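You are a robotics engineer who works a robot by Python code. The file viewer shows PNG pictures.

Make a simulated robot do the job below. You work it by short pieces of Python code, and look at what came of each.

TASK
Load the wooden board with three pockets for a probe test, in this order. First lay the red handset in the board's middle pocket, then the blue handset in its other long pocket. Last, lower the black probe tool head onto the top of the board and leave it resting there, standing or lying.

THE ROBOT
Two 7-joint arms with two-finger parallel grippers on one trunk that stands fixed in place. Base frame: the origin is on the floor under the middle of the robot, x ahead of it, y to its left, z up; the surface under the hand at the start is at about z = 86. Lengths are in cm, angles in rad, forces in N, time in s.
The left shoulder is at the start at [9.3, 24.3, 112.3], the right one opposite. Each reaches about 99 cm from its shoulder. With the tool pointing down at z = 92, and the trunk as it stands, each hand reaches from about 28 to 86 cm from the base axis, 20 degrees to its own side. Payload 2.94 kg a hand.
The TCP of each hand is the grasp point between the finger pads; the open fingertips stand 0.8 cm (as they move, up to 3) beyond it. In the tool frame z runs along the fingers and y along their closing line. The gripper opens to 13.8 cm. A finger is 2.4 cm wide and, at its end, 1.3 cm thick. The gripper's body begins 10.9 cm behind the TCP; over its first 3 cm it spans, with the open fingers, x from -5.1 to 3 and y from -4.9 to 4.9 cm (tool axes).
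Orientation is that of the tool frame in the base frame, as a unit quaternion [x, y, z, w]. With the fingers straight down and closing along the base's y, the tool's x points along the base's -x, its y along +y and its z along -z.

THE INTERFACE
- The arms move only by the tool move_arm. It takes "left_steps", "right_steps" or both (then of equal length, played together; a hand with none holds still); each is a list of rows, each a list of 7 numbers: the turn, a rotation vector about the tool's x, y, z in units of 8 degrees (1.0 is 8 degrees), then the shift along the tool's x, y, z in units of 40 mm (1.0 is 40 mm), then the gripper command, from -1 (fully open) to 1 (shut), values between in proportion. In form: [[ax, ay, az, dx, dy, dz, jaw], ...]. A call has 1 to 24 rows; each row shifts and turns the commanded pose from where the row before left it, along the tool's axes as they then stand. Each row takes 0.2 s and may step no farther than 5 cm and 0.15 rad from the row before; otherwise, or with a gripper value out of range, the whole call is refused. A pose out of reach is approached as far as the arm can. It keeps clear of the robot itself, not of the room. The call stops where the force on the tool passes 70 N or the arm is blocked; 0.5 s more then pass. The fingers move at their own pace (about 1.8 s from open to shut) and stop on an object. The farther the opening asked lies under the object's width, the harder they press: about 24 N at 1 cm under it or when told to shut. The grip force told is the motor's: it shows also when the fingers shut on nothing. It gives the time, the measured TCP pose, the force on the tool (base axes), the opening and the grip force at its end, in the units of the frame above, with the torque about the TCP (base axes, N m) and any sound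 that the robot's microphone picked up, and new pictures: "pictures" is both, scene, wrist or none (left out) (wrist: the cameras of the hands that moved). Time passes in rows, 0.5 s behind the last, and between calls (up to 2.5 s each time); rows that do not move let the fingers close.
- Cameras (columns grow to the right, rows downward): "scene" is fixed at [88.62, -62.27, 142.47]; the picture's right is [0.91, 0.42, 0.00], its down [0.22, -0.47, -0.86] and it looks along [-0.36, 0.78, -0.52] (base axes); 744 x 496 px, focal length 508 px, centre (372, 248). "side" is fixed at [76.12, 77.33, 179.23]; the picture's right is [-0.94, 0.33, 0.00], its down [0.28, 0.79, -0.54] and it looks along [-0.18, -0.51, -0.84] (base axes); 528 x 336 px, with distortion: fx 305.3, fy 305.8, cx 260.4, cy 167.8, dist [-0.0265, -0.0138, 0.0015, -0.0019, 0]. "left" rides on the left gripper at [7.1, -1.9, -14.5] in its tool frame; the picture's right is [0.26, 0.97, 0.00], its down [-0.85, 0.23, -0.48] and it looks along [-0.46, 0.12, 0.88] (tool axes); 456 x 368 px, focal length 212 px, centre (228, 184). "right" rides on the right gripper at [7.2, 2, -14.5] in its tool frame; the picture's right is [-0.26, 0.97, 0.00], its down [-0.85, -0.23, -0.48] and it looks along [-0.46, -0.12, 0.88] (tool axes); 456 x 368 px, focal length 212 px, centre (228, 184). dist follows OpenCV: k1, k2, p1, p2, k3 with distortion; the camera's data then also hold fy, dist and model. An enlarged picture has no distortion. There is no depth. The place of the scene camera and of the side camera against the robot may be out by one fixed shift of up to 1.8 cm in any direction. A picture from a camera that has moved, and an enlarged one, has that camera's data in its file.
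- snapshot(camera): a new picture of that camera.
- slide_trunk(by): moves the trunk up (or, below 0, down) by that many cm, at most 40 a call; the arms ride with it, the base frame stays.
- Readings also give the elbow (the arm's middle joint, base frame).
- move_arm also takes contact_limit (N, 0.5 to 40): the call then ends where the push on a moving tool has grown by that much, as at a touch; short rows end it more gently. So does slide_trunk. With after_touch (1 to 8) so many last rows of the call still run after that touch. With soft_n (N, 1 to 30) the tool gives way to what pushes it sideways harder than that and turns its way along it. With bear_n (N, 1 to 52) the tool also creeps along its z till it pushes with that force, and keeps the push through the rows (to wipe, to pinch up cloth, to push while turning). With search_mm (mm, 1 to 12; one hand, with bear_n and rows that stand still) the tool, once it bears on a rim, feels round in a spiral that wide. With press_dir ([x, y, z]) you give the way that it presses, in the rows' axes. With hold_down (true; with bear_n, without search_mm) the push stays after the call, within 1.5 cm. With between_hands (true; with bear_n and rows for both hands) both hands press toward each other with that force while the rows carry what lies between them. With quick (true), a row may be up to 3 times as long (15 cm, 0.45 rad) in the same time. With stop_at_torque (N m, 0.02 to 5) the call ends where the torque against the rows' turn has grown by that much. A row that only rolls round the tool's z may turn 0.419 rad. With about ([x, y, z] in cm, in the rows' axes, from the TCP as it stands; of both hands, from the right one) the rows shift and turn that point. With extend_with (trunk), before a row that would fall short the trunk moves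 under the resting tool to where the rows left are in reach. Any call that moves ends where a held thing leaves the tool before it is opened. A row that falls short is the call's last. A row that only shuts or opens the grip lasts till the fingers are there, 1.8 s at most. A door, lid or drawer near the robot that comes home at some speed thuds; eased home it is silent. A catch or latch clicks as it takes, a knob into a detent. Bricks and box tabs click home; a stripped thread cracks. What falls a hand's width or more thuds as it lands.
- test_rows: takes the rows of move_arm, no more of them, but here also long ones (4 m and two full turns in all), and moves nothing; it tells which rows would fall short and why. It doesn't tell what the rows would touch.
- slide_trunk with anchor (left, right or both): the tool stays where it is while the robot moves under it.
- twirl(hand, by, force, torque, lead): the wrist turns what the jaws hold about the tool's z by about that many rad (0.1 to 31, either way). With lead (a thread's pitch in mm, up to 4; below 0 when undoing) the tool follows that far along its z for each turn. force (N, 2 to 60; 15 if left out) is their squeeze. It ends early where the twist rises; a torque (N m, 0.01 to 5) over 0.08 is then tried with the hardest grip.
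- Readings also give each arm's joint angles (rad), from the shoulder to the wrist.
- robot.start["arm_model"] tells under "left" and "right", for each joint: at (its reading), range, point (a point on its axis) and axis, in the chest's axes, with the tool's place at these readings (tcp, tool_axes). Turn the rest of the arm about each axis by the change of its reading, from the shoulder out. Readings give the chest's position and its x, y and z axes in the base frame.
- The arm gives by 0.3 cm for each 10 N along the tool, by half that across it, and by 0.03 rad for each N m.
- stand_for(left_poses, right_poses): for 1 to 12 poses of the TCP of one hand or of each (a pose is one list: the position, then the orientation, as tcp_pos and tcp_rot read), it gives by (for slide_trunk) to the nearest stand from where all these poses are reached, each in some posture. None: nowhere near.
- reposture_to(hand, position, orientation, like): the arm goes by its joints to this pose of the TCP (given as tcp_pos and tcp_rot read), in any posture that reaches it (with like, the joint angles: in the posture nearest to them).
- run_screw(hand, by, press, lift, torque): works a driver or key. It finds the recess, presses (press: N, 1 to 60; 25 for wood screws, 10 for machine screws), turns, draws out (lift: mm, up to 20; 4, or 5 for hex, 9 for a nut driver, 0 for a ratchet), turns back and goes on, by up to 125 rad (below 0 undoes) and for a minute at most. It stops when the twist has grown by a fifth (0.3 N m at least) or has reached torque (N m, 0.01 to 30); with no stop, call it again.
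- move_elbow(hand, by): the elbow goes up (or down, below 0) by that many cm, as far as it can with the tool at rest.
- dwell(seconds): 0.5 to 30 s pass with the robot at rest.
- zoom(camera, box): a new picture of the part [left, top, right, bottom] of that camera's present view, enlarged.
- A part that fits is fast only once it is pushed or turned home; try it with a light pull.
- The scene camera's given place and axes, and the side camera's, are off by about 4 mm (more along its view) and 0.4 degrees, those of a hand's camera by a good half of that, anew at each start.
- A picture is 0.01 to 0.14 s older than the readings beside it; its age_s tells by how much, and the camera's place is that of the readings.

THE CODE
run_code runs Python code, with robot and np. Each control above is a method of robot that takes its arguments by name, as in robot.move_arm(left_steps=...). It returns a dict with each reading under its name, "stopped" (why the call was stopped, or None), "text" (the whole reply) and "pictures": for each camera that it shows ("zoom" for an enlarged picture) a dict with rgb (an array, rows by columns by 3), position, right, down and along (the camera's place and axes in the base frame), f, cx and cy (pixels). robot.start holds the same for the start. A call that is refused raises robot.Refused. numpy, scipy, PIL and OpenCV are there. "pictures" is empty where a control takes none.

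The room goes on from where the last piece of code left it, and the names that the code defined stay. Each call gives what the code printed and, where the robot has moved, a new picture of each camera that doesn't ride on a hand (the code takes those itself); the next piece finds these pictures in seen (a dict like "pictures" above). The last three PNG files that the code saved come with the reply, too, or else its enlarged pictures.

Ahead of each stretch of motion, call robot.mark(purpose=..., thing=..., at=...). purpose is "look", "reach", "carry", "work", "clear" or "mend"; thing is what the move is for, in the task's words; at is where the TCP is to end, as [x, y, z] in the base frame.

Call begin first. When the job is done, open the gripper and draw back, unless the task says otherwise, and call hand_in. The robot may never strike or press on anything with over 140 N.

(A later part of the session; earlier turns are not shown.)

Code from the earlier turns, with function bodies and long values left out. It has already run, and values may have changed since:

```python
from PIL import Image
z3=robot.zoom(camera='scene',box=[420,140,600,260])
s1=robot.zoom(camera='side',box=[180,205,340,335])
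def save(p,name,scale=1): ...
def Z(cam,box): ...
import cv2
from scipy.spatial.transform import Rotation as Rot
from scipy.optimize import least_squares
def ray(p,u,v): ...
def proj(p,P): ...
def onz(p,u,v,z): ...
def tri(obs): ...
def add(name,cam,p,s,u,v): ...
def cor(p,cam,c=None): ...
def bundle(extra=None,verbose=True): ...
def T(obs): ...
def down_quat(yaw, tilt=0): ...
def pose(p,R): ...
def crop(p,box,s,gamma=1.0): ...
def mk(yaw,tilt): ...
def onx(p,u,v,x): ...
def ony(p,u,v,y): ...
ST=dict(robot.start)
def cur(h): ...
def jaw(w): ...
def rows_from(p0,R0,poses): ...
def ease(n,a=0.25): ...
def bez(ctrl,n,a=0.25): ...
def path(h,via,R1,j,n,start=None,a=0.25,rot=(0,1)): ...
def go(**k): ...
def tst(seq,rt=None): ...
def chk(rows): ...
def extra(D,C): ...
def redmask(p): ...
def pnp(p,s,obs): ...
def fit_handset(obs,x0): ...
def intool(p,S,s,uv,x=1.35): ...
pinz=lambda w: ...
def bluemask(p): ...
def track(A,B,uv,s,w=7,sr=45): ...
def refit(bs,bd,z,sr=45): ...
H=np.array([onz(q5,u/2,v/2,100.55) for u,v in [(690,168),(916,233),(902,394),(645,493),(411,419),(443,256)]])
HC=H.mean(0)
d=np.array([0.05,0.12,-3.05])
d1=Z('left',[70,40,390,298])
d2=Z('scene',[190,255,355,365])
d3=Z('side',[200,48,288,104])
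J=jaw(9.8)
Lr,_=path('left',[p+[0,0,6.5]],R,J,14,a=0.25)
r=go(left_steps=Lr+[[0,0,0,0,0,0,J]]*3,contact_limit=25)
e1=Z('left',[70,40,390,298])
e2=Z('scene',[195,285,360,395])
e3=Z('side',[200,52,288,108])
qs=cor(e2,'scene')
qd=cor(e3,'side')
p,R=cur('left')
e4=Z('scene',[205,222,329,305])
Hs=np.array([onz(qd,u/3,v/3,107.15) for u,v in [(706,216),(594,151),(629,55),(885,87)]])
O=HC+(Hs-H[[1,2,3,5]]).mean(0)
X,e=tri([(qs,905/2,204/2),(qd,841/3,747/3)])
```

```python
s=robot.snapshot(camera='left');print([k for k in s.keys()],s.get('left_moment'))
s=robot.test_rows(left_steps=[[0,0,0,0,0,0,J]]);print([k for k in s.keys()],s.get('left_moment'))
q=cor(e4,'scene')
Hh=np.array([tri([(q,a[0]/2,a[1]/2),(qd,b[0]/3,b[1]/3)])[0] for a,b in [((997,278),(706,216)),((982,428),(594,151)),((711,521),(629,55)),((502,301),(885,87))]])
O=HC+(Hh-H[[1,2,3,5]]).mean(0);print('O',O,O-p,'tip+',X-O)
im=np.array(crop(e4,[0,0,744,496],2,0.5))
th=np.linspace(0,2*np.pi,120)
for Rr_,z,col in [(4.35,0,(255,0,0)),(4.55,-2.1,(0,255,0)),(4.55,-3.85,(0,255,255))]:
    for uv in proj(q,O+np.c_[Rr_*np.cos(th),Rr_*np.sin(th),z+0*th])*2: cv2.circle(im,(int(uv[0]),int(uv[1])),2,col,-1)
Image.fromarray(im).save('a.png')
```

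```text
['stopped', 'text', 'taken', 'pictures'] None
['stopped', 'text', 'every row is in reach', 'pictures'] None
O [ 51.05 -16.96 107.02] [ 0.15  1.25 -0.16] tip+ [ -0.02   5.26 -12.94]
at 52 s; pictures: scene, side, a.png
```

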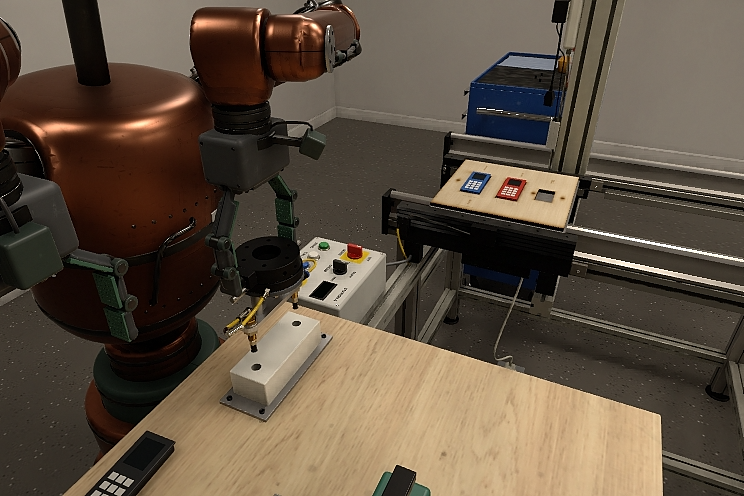

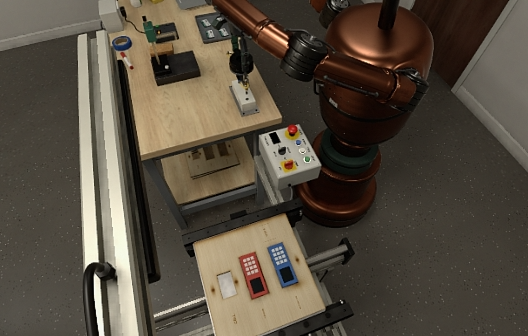

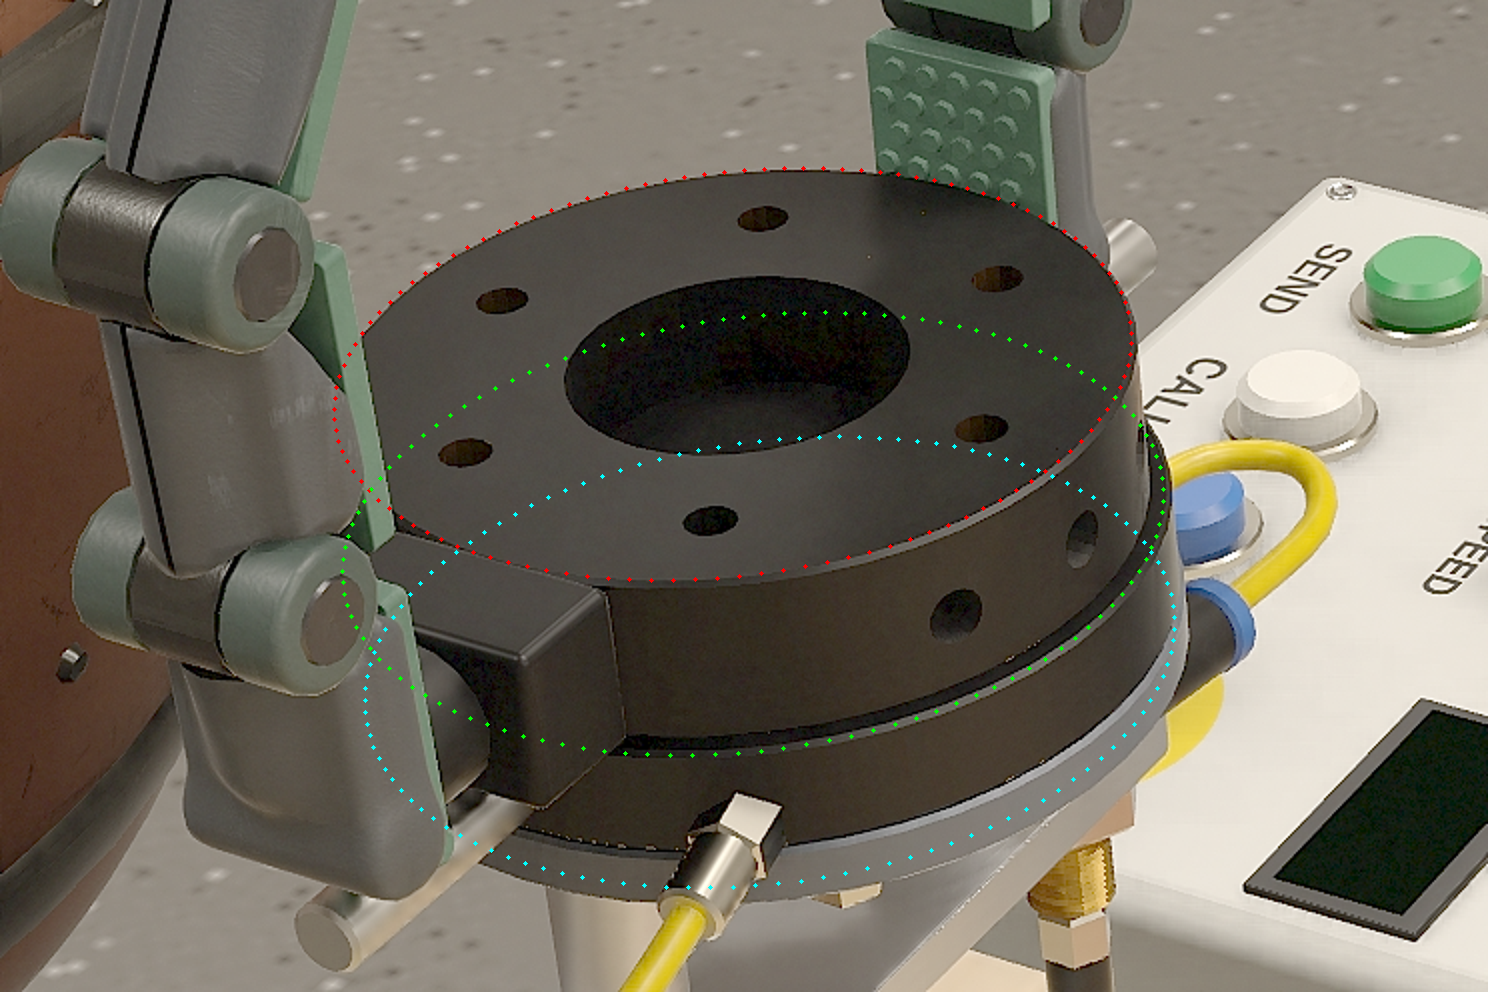

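```python
def ring(r,z,c=(0,0),n=48):
    t=np.linspace(0,2*np.pi,n,endpoint=False);return np.c_[c[0]+r*np.cos(t),c[1]+r*np.sin(t),z+0*t]
pts=[ring(4.68,-3.95,n=72),ring(4.62,-3.0),ring(4.6,-2.1),ring(4.4,-1),ring(4.4,0)]
for sy in (-5.27,5.27):
    for r_,z in [(0.47,-12.95),(0.42,-12.3),(0.5,-11.7),(0.58,-11),(0.58,-10.3),(1.2,-9.57),(1.35,-8.85)]: pts.append(ring(r_,z,(0,sy),12))
pts.append(np.array([[-1.75 if abs(y)<3.8 else -1.35,y,-8.85] for y in np.linspace(-5.3,5.3,22)]))
pts.append(np.array([[-0.37,y,-2.7] for y in (-7.8,-6,6,7.8)]+[[0,-11,-5.5],[0,9.2,-6.3]]))
MP=np.concatenate(pts)
TH=64.9
Ry=Rot.from_euler('y',-TH,degrees=True);A0=np.array([-4.68,0,-3.95])
L=Ry.apply(MP-A0);print('min h',L[:,2].min());L=L[L[:,2]<3]
CP=Ry.apply(np.array([A0,[-0.47,-5.27,-12.95],[-0.47,5.27,-12.95]])-A0);print(CP)
qs_=cor(s1['pictures']['zoom'],'side');qz=cor(z3['pictures']['zoom'],'scene')
print([onz(qs_,u/2,v/2,90) for u,v in [(190,196),(653,42),(864,531)]],[onz(qz,u,v,90) for u,v in [(190,81),(657,154),(595,366)]])
BX=(54.9,84.8,40.1,70.1)
pk=[(59.25,64.25,48.84,61.22),(67.96,73.26,48.85,61.24),(76.66,80.66,51.67,58.45)]
hs=[(59.3,64.1,48.85,61.13),(68.25,73.05,48.87,61.15)]
def dbox(P,b): return np.hypot(np.maximum(0,np.maximum(b[0]-P[...,0],P[...,0]-b[1])),np.maximum(0,np.maximum(b[2]-P[...,1],P[...,1]-b[3])))
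def dedge(P): return np.minimum(np.minimum(P[...,0]-BX[0],BX[1]-P[...,0]),np.minimum(P[...,1]-BX[2],BX[3]-P[...,1]))
gx,gy=np.meshgrid(np.arange(56,84,0.25),np.arange(41,69.5,0.25));AA=np.c_[gx.ravel(),gy.ravel(),0*gx.ravel()]
for psi in range(-100,131,10):
    Rz=Rot.from_euler('z',psi,degrees=True);C=AA[:,None]+Rz.apply(CP)[None]
    e=dedge(C);dp=np.min([dbox(C,b) for b in pk],0)
    ok=(e.min(1)>0.5)&(dp.min(1)>0.5)
    if not ok.any(): continue
    W=AA[ok][:,None]+Rz.apply(L)[None]
    cl=np.min([np.hypot(dbox(W,b),np.maximum(0,W[...,2]-0.68)).min(1) for b in hs],0)
    sc=np.minimum(np.minimum(e[ok][:,1:].min(1)/2.0,e[ok][:,0]/4.0),np.minimum(dp[ok].min(1)/1.3,cl/0.8));i=sc.argmax()
    print(psi,'score %.2f'%sc[i],'contacts',C[ok][i][:,:2].round(1).tolist(),'edge',e[ok][i],'pocket',dp[ok][i],'clear %.2f'%cl[i])
```

```text
min h -0.005350160871612941
[[ 0.    0.    0.  ]
 [ 9.94 -5.27 -0.01]
 [ 9.94  5.27 -0.01]]
[array([84.77, 40.25, 90.  ]), array([54.99, 40.07, 90.  ]), array([54.87, 70.1 , 90.  ])] [array([54.84, 69.94, 90.  ]), array([84.82, 70.13, 90.  ]), array([84.9 , 39.94, 90.  ])]
-100 score 0.59 contacts [[63.0, 67.8], [56.1, 58.9], [66.5, 57.0]] edge [ 2.35  1.18 11.56] pocket [6.53 3.17 1.5 ] clear 0.60
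-90 score 0.65 contacts [[61.5, 67.5], [56.2, 57.6], [66.8, 57.6]] edge [ 2.6   1.33 11.87] pocket [6.28 3.02 1.19] clear 0.69
-80 score 0.65 contacts [[59.8, 67.5], [56.3, 56.8], [66.7, 58.6]] edge [ 2.6   1.39 11.47] pocket [6.28 2.96 1.29] clear 0.56
-70 score 0.66 contacts [[58.0, 67.2], [56.4, 56.1], [66.4, 59.7]] edge [ 2.85  1.55 10.38] pocket [6.16 2.8  1.61] clear 0.53
-60 score 0.65 contacts [[57.5, 67.2], [57.9, 56.0], [67.0, 61.3]] edge [2.6  3.   8.82] pocket [6.28 1.35 0.93] clear 0.57
-50 score 0.53 contacts [[64.8, 66.2], [67.1, 55.3], [75.2, 62.0]] edge [ 3.85 12.2   8.07] pocket [5.05 0.86 2.07] clear 0.42
-40 score 0.32 contacts [[63.0, 64.2], [67.2, 53.8], [74.0, 61.9]] edge [ 5.85 12.32  8.2 ] pocket [3.03 0.74 0.99] clear 0.26
-30 score 0.40 contacts [[71.0, 68.5], [77.0, 59.0], [82.2, 68.1]] edge [1.6  7.83 2.  ] pocket [7.26 0.52 9.77] clear 0.43
-20 score 0.52 contacts [[69.8, 67.5], [77.3, 59.1], [80.9, 69.1]] edge [2.6  7.52 1.05] pocket [ 6.26  0.7  10.61] clear 0.46
-10 score 0.67 contacts [[72.8, 64.8], [81.6, 57.8], [83.5, 68.2]] edge [5.35 3.18 1.35] pocket [ 3.51  0.96 10.16] clear 0.61
0 score 0.54 contacts [[73.2, 63.8], [83.2, 58.5], [83.2, 69.0]] edge [6.35 1.61 1.08] pocket [ 2.51  2.53 10.87] clear 0.45
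10 score 0.67 contacts [[72.8, 45.0], [83.5, 41.5], [81.6, 51.9]] edge [4.9  1.35 3.18] pocket [ 3.85 10.51  0.96] clear 0.76
20 score 0.44 contacts [[69.8, 42.8], [80.9, 41.2], [77.3, 51.1]] edge [2.65 1.1  7.52] pocket [ 6.1  10.48  0.57] clear 0.46
30 score 0.35 contacts [[70.8, 41.5], [82.0, 41.9], [76.7, 51.0]] edge [1.4  1.8  8.08] pocket [7.35 9.86 0.64] clear 0.28
40 score 0.32 contacts [[63.0, 41.5], [74.0, 43.8], [67.2, 51.9]] edge [ 1.4   3.75 11.82] pocket [7.34 5.05 0.74] clear 0.26
50 score 0.53 contacts [[64.8, 42.2], [75.2, 46.5], [67.1, 53.2]] edge [ 2.15  6.37 12.2 ] pocket [6.61 3.05 0.86] clear 0.42
60 score 0.65 contacts [[57.5, 42.8], [67.0, 48.7], [57.9, 54.0]] edge [2.6  8.62 3.  ] pocket [6.34 0.94 1.35] clear 0.55
70 score 0.65 contacts [[57.8, 42.8], [66.1, 50.3], [56.2, 53.9]] edge [ 2.65 10.18  1.3 ] pocket [6.27 1.85 3.05] clear 0.60
80 score 0.60 contacts [[59.8, 42.5], [66.7, 51.4], [56.3, 53.2]] edge [ 2.4  11.27  1.39] pocket [6.34 1.29 2.96] clear 0.54
90 score 0.60 contacts [[61.5, 42.5], [66.8, 52.4], [56.2, 52.4]] edge [ 2.4  11.87  1.33] pocket [6.34 1.19 3.02] clear 0.67
100 score 0.59 contacts [[72.2, 42.5], [75.7, 53.2], [65.3, 51.4]] edge [ 2.4   9.09 10.43] pocket [6.35 0.95 1.08] clear 0.47
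110 score 0.75 contacts [[81.8, 55.8], [83.3, 66.9], [73.4, 63.3]] edge [3.05 1.5  6.82] pocket [1.09 8.84 2.05] clear 0.66
120 score 0.79 contacts [[76.0, 43.2], [75.6, 54.5], [66.5, 49.2]] edge [3.15 9.2  9.12] pocket [6.23 1.06 1.49] clear 0.66
130 score 0.96 contacts [[77.2, 44.0], [74.9, 55.0], [66.8, 48.2]] edge [3.9  9.9  8.12] pocket [6.28 1.64 1.3 ] clear 0.77
at 52 s; pictures: none, as the robot has not moved
```

```python
gx,gy=np.meshgrid(np.arange(71,75,0.1),np.arange(63,67,0.1));AA=np.c_[gx.ravel(),gy.ravel(),0*gx.ravel()]
for psi in (-16,-14,-12,-10,-8,-6,-4):
    Rz=Rot.from_euler('z',psi,degrees=True);C=AA[:,None]+Rz.apply(CP)[None]
    e=dedge(C);dp=np.min([dbox(C,b) for b in pk],0);W=AA[:,None]+Rz.apply(L)[None]
    cl=np.min([np.hypot(dbox(W,b),np.maximum(0,W[...,2]-0.68)).min(1) for b in hs],0)
    sc=np.minimum(e.min(1)/1.5,np.minimum(dp.min(1)/1.1,cl/0.7));i=sc.argmax()
    print(psi,'score %.2f'%sc[i],'contacts',C[i][:,:2].round(1).tolist(),'edge',e[i],'pocket',dp[i],'clear %.2f'%cl[i])
pL,RL=cur('left')
TCPh=pL-O   # TCP in the head's frame (head axes = base axes now)
PSI=-12;Rz=Rot.from_euler('z',PSI,degrees=True);AP=np.array([72.7,65.1,90.0])
PIVh=np.array([-0.47,0,-12.95]);PIV=AP+Rz.apply(Ry.apply(PIVh-A0));print('pivot',PIV)
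def headpose(th,h=0,piv=None):
    Rh=Rz*Rot.from_euler('y',-th,degrees=True)
    return (PIV if piv is None else piv)+[0,0,h]+Rh.apply(TCPh-PIVh),Rh*RL
P1,Rq=headpose(42,2.0);print(P1,headpose(TH)[0])
Lr,Lp=path('left',[[56,-5,110],[66,45,108],P1+[-1.5,-3,3],P1],Rq,J,24,rot=(0.15,0.95));chk(Lr)
low=[((R_*RL.inv()).apply(MP-TCPh)+P_)[:,2].min() for P_,R_,_ in Lp];print(np.round(low,1))
print(robot.test_rows(left_steps=Lr)['text'])
Pf,Rf=headpose(TH)
print(tst([(q[0],q[1]) for q in Lp[1::2]]+[headpose(42,0),headpose(50,0),headpose(58,0),headpose(TH,0),headpose(TH+3,0),(Pf-Rf.apply([0,0,5])+[0,0,1],Rf),(Pf+[-14,-4,12],Rf)]))
```

```text
-16 score 0.58 contacts [[72.9, 66.8], [81.0, 59.0], [83.9, 69.1]] edge [3.3 3.8 0.9] pocket [ 5.56  0.64 11.16] clear 2.06
-14 score 0.66 contacts [[72.9, 66.4], [81.3, 58.9], [83.8, 69.1]] edge [3.7  3.53 0.98] pocket [ 5.16  0.74 11.12] clear 1.74
-12 score 0.72 contacts [[72.8, 65.9], [81.4, 58.7], [83.6, 69.0]] edge [4.2  3.38 1.11] pocket [ 4.66  0.8  10.95] clear 1.38
-10 score 0.87 contacts [[72.8, 64.8], [81.7, 57.9], [83.5, 68.3]] edge [5.3  3.13 1.3 ] pocket [ 3.56  1.01 10.22] clear 0.63
-8 score 0.91 contacts [[72.6, 64.9], [81.7, 58.3], [83.2, 68.7]] edge [5.2  3.09 1.36] pocket [ 3.66  1.05 10.59] clear 0.68
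-6 score 0.80 contacts [[72.3, 64.7], [81.6, 58.4], [82.7, 68.9]] edge [5.4  3.17 1.2 ] pocket [ 3.46  0.97 10.66] clear 0.60
-4 score 0.81 contacts [[73.3, 64.3], [82.8, 58.3], [83.6, 68.9]] edge [5.8  1.96 1.22] pocket [ 3.06  2.18 10.82] clear 0.60
pivot [82.42 63.03 89.99]
[ 73.81  63.59 101.95] [70.68 64.25 95.84]
max step cm 4.76 rad 0.053
[94.1 94.3 94.6 94.8 95.1 95.2 95.3 95.3 95.3 95.3 95.3 95.3 95.2 95.2
 95.1 95.  94.9 94.7 94.4 94.1 93.5 92.8 92.2 92. ]
every row is in reach
every row is in reach
at 52 s; pictures: scene, side
```

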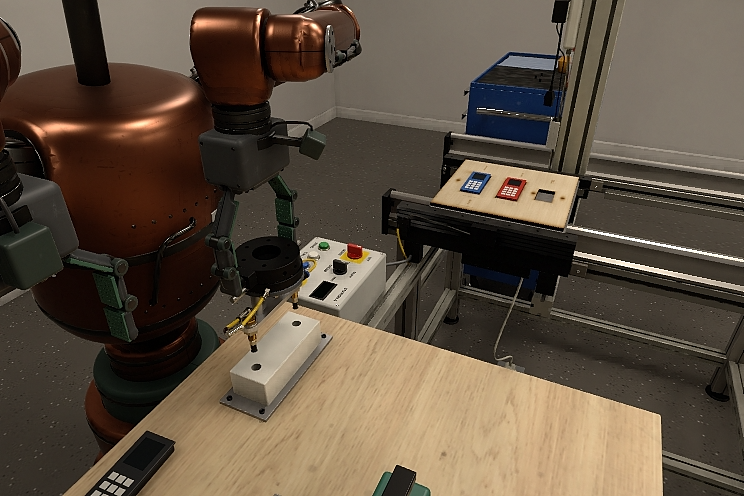

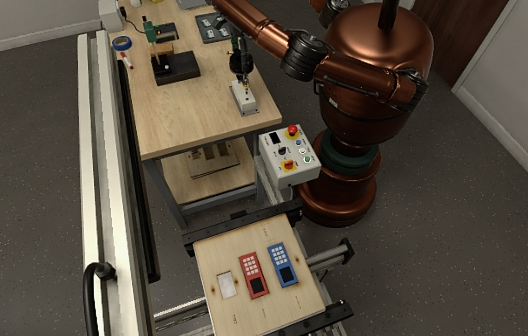

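```python
PSI=-8;Rz=Rot.from_euler('z',PSI,degrees=True);AP=np.array([72.6,64.85,90.0])
PIV=AP+Rz.apply(Ry.apply(PIVh-A0));print('pivot',PIV)
P1,Rq=headpose(42,2.0)
Lr,Lp=path('left',[[56,-5,112],[62,45,109],P1+[-2.5,-3,3.5],P1],Rq,J,24,rot=(0.35,1.0));chk(Lr)
low=[((R_*RL.inv()).apply(MP-TCPh)+P_)[:,2].min() for P_,R_,_ in Lp];print(np.round(low,1))
t=robot.test_rows(left_steps=Lr)['text'];print(t)
t2=tst([(q[0],q[1]) for q in Lp[1::2]]+[headpose(42,0),headpose(50,0),headpose(58,0),headpose(TH+2,0)]);print(t2)
if t.startswith('every') and t2.startswith('every'):
    robot.mark(purpose='carry',thing='black probe tool head',at=list(headpose(TH)[0]))
    go(left_steps=Lr)
    S5=dict(ST)
    k1=Z('left',[70,40,390,298]);crop(k1,[0,0,456,368],3,0.6).save('a.png')
    k2=Z('scene',[460,105,610,215]);crop(k2,[0,0,744,496],2,0.7).save('b.png')
    k3=Z('side',[185,245,328,336]);crop(k3,[0,0,528,336],3,0.7).save('c.png')
```

```text
pivot [82.44 63.47 89.99]
max step cm 4.79 rad 0.064
[94.2 94.5 95.  95.4 95.8 96.1 96.3 96.4 96.4 96.3 96.1 96.  95.8 95.7
 95.5 95.3 95.  94.7 94.3 93.8 93.3 92.7 92.2 92. ]
every row is in reach
every row is in reach
time: 57.6
left_tcp_pos: [74.17, 63.45, 102.05]
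left_tcp_rot: [0.933, -0.067, 0.353, 0.026]
left_ft_force: [-0.2, 0.2, -8.1]
left_moment: [-0.04, 0.2, 0.0]
left_opening: 11.26
left_finger_force: 23.9
left_joint angles: [1.382, 1.602, -1.339, 0.99, -0.946, 0.908, -0.572]
left_elbow: [23.24, 58.51, 118.92]
right_tcp_pos: [50.07, -46.1, 110.08]
right_tcp_rot: [0.0, 1.0, -0.001, -0.002]
right_ft_force: [-0.2, 0.0, 0.1]
right_moment: [-0.01, -0.03, -0.01]
right_opening: 13.82
right_finger_force: 0.0
right_joint angles: [1.841, 1.758, -1.244, 1.929, 2.021, -1.831, 0.644]
right_elbow: [17.82, -58.14, 125.59]
left joints allow a turn about the tool's z of: [2.443, -3.665]
trunk travel left (down, up): [-28.1, 45.3]
chest position: [4.94, 0.15, 110.97]
chest axes: [[0.9904, 0.0, -0.1383], [0.0, 1.0, -0.0007], [0.1383, 0.0007, 0.9904]]
at 58 s; pictures: scene, side, a.png, b.png, c.png
```

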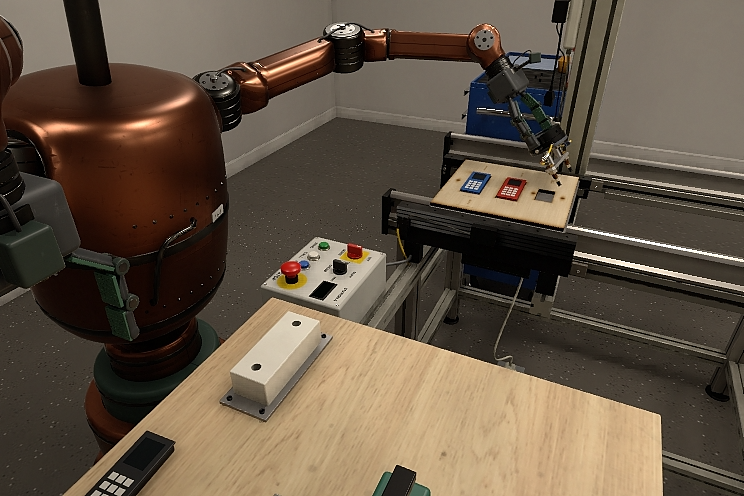

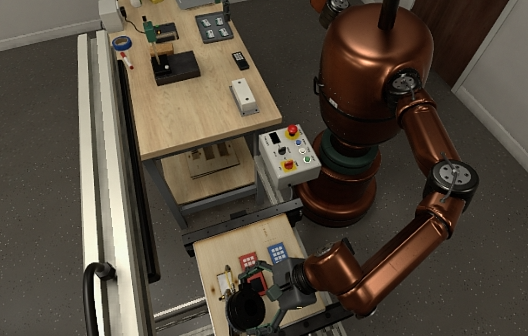

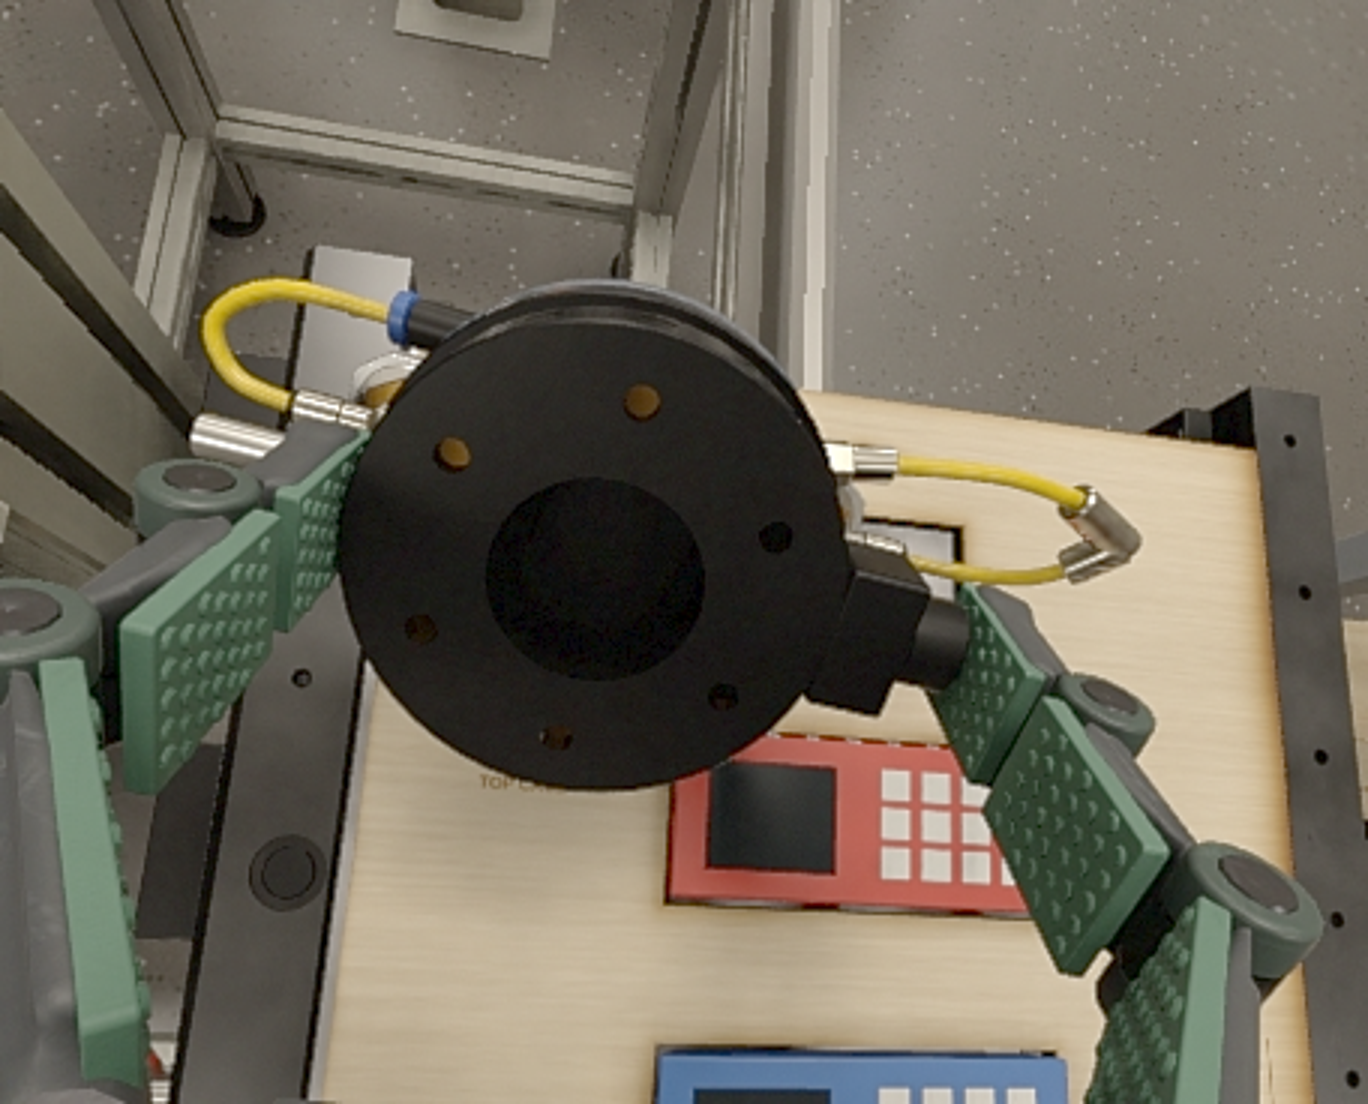

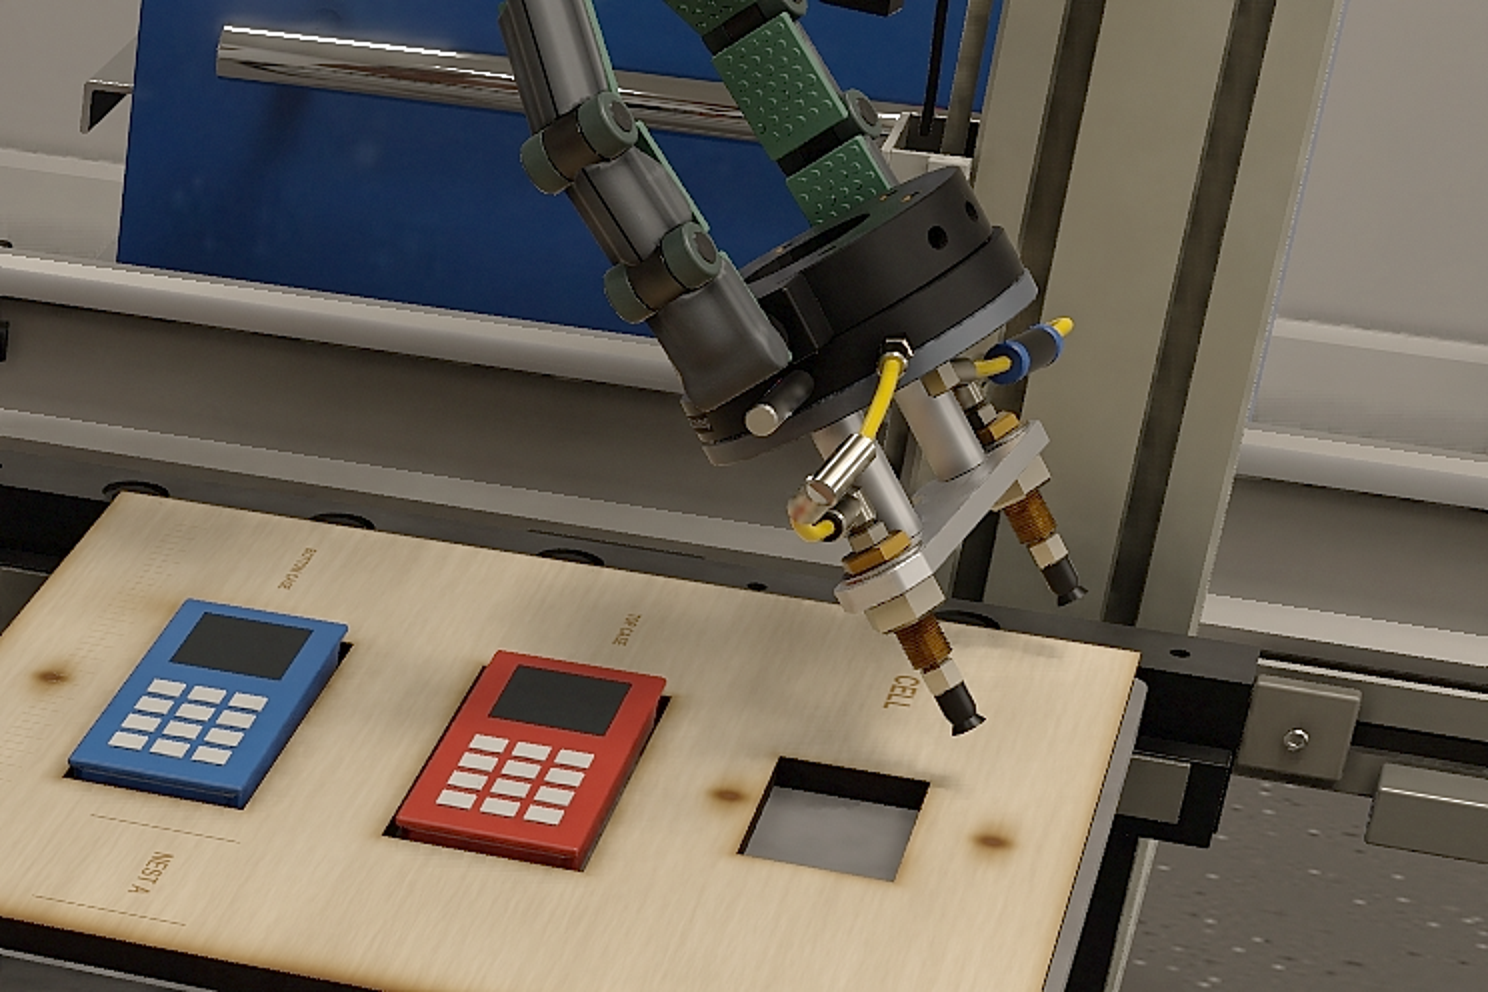

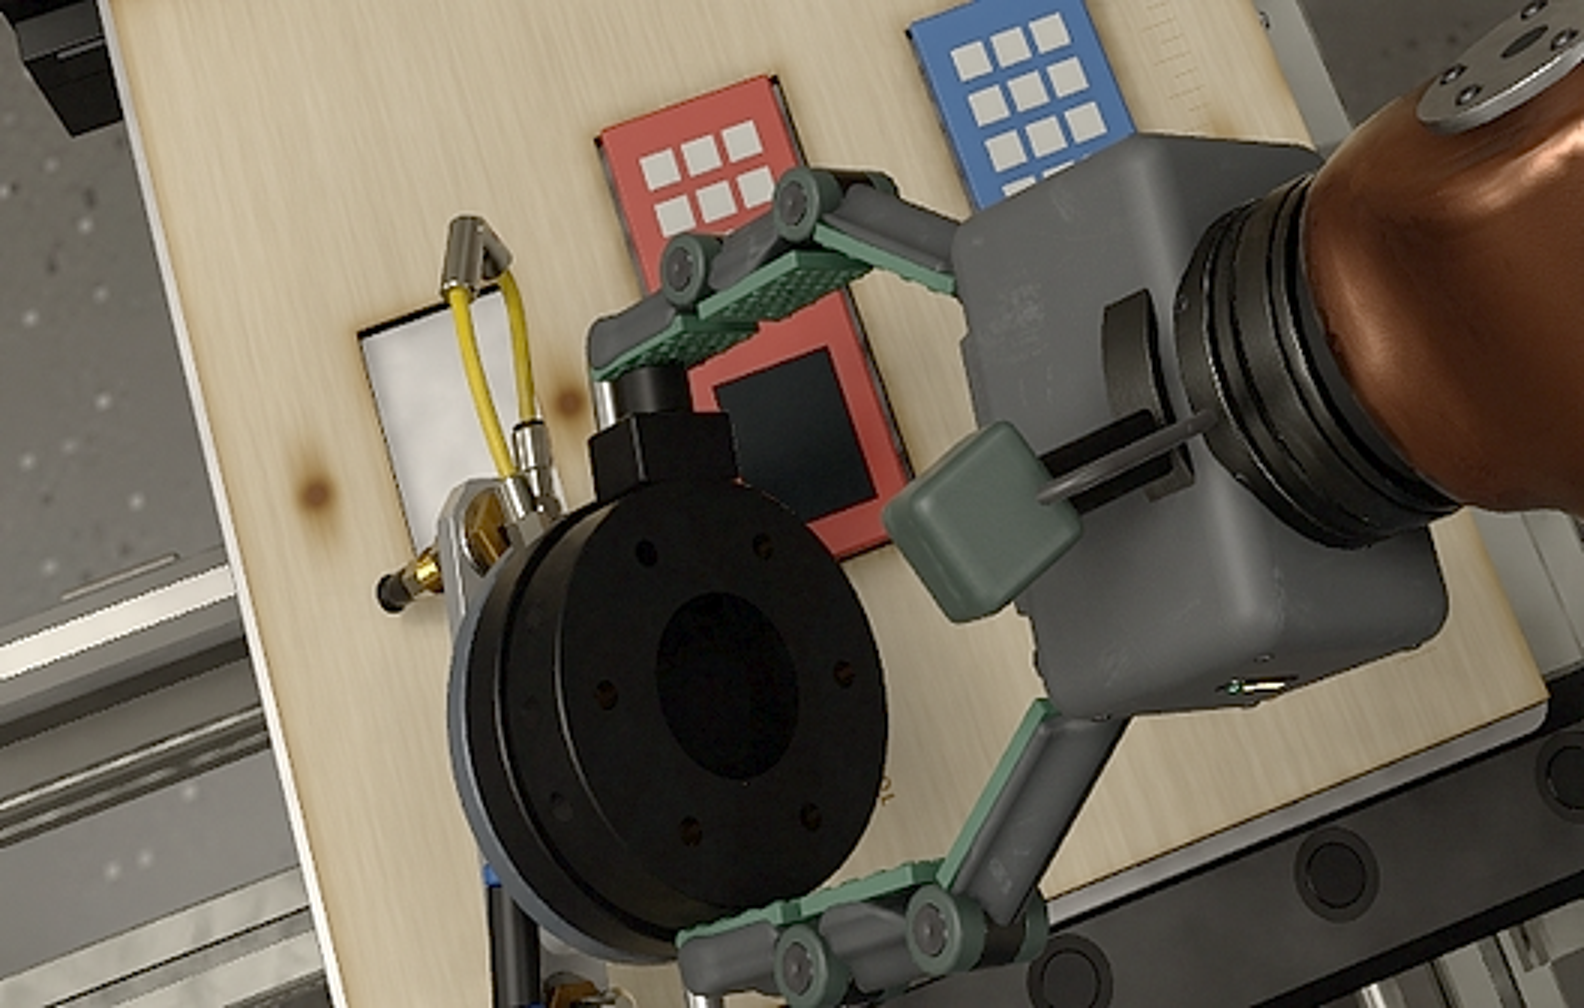

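```python
HH={('H%d'%i):H[i]-HC for i in range(6)}
HH.update({'t-':np.array([0,-5.27,-12.95]),'t+':np.array([0,5.27,-12.95]),'p-':np.array([0,-7.78,-2.65])})
def fit_head(obs,O0,R0_):
    def res(x):
        Rh=Rot.from_rotvec(x[3:])*R0_;return np.concatenate([proj(q,x[:3]+Rh.apply(HH[k]))-np.array(uv)/s for k,q,s,uv in obs])
    r=least_squares(res,np.r_[O0,0,0,0]);Rh=Rot.from_rotvec(r.x[3:])*R0_
    print('head',r.x[:3],'yaw,roll,tilt',Rh.as_euler('ZXY',degrees=True),'rms',np.sqrt(np.mean(r.fun**2)))
    for n,v in [('tip-',[-0.47,-5.27,-12.95]),('tip+',[-0.47,5.27,-12.95]),('rim',A0)]: print(' ',n,r.x[:3]+Rh.apply(v))
    return r.x[:3],Rh
qs=cor(k2,'scene');qd=cor(k3,'side');p,R=cur('left')
obs=[('H0',qd,3,(811,818)),('H1',qd,3,(690,832)),('H2',qd,3,(606,695)),('H3',qd,3,(647,553)),('H4',qd,3,(763,545)),('H5',qd,3,(844,674)),('t-',qd,3,(391,595)),
     ('t-',qs,2,(969,728)),('t+',qs,2,(1073,598)),('p-',qs,2,(761,420))]
Oh,Rh=fit_head(obs,p,Rz*Rot.from_euler('y',-38,degrees=True))
print('tool',(R*RL.inv()).as_euler('ZXY',degrees=True),'tcp in head',Rh.inv().apply(p-Oh))
for a,b in [((702,248),(681,269)),((619,116),(795,203)),((862,113),(802,968))]: 
    X_,e=tri([(qs,a[0]/2,a[1]/2),(qd,b[0]/3,b[1]/3)]);print(R.inv().apply(X_-p),e)
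k1b=Z('left',[70,40,390,298]);print('creep px',np.array(track(k1,k1b,(1100,530),3,w=12,sr=15))-[1100,530])
```

```text
head [ 74.31  64.83 102.01] yaw,roll,tilt [ -7.9    0.28 -37.14] rms 0.3108385737210181
  tip- [80.97 58.64 91.37]
  tip+ [82.41 69.08 91.42]
  rim [72.98 65.04 96.03]
tool [ -8.09   0.1  -41.57] tcp in head [ 0.07 -1.38  0.01]
[ 1.06  6.92 -1.98] [0.0042325259522241945, 0.004232525952251458]
[ 1.09  7.03 -6.01] [0.012355789701241427, 0.01235578970125403]
[ 0.96 -7.17 -2.03] [0.013259857564184746, 0.013259857564186]
creep px [ 0.04 -0.05]
at 58 s; pictures: 232_zoom.png
```

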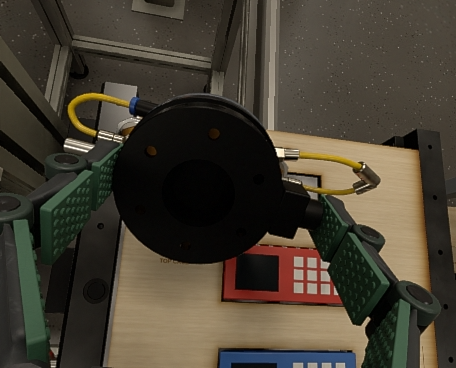

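```python
p,R=cur('left')
piv0=Oh+Rh.apply(PIVh);ax=Rz.apply([0,-1,0])
poses=[]
for f_,g_ in [(0.25,0.12),(0.65,0.4),(0.92,0.7),(1,0.92),(1,1.0)]:
    d=PIV-piv0;poses.append((p+[d[0]*f_,d[1]*f_,d[2]*g_],R,J))
for s_ in ease(14,0.3):
    a_=np.radians((60.5-37.14)*s_)
    poses.append((PIV+Rot.from_rotvec(ax*a_).apply(p-piv0),Rot.from_rotvec(ax*a_*0.95)*R,J))
Lr=rows_from(p,R,poses);chk(Lr)
t=robot.test_rows(left_steps=Lr)['text'];print(t)
if t.startswith('every'):
    go(left_steps=Lr,contact_limit=12)
    print('aim',poses[-1][0])
    k1=Z('left',[70,40,390,298]);crop(k1,[0,0,456,368],3,0.6).save('a.png')
    k2=Z('scene',[465,130,589,213]);crop(k2,[0,0,744,496],2,0.7).save('b.png')
    k3=Z('side',[185,245,328,336]);crop(k3,[0,0,528,336],3,0.6).save('c.png')
```

```text
max step cm 0.54 rad 0.04
every row is in reach
time: 62.8
left_tcp_pos: [71.24, 63.5, 96.9]
left_tcp_rot: [0.848, -0.061, 0.525, 0.037]
left_ft_force: [0.0, -0.1, -7.1]
left_moment: [-0.13, 0.12, -0.02]
left_opening: 11.26
left_finger_force: 24.2
left_joint angles: [0.499, 1.733, -0.787, 1.459, -0.012, 0.229, -1.431]
left_elbow: [14.42, 61.5, 115.72]
right_tcp_pos: [50.06, -46.09, 110.09]
right_tcp_rot: [0.0, 1.0, -0.001, -0.002]
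right_ft_force: [-0.5, -0.5, 0.5]
right_moment: [-0.04, 0.03, -0.03]
right_opening: 13.82
right_finger_force: 0.0
right_joint angles: [1.841, 1.758, -1.244, 1.929, 2.021, -1.831, 0.644]
right_elbow: [17.84, -58.35, 125.64]
left joints allow a turn about the tool's z of: [2.269, -5.411]
trunk travel left (down, up): [-28.1, 45.3]
chest position: [4.92, 0.14, 110.97]
chest axes: [[0.9904, 0.0001, -0.1382], [-0.0001, 1.0, -0.0006], [0.1382, 0.0006, 0.9904]]
aim [71.34 63.56 96.84]
at 63 s; pictures: scene, side, a.png, b.png, c.png
```

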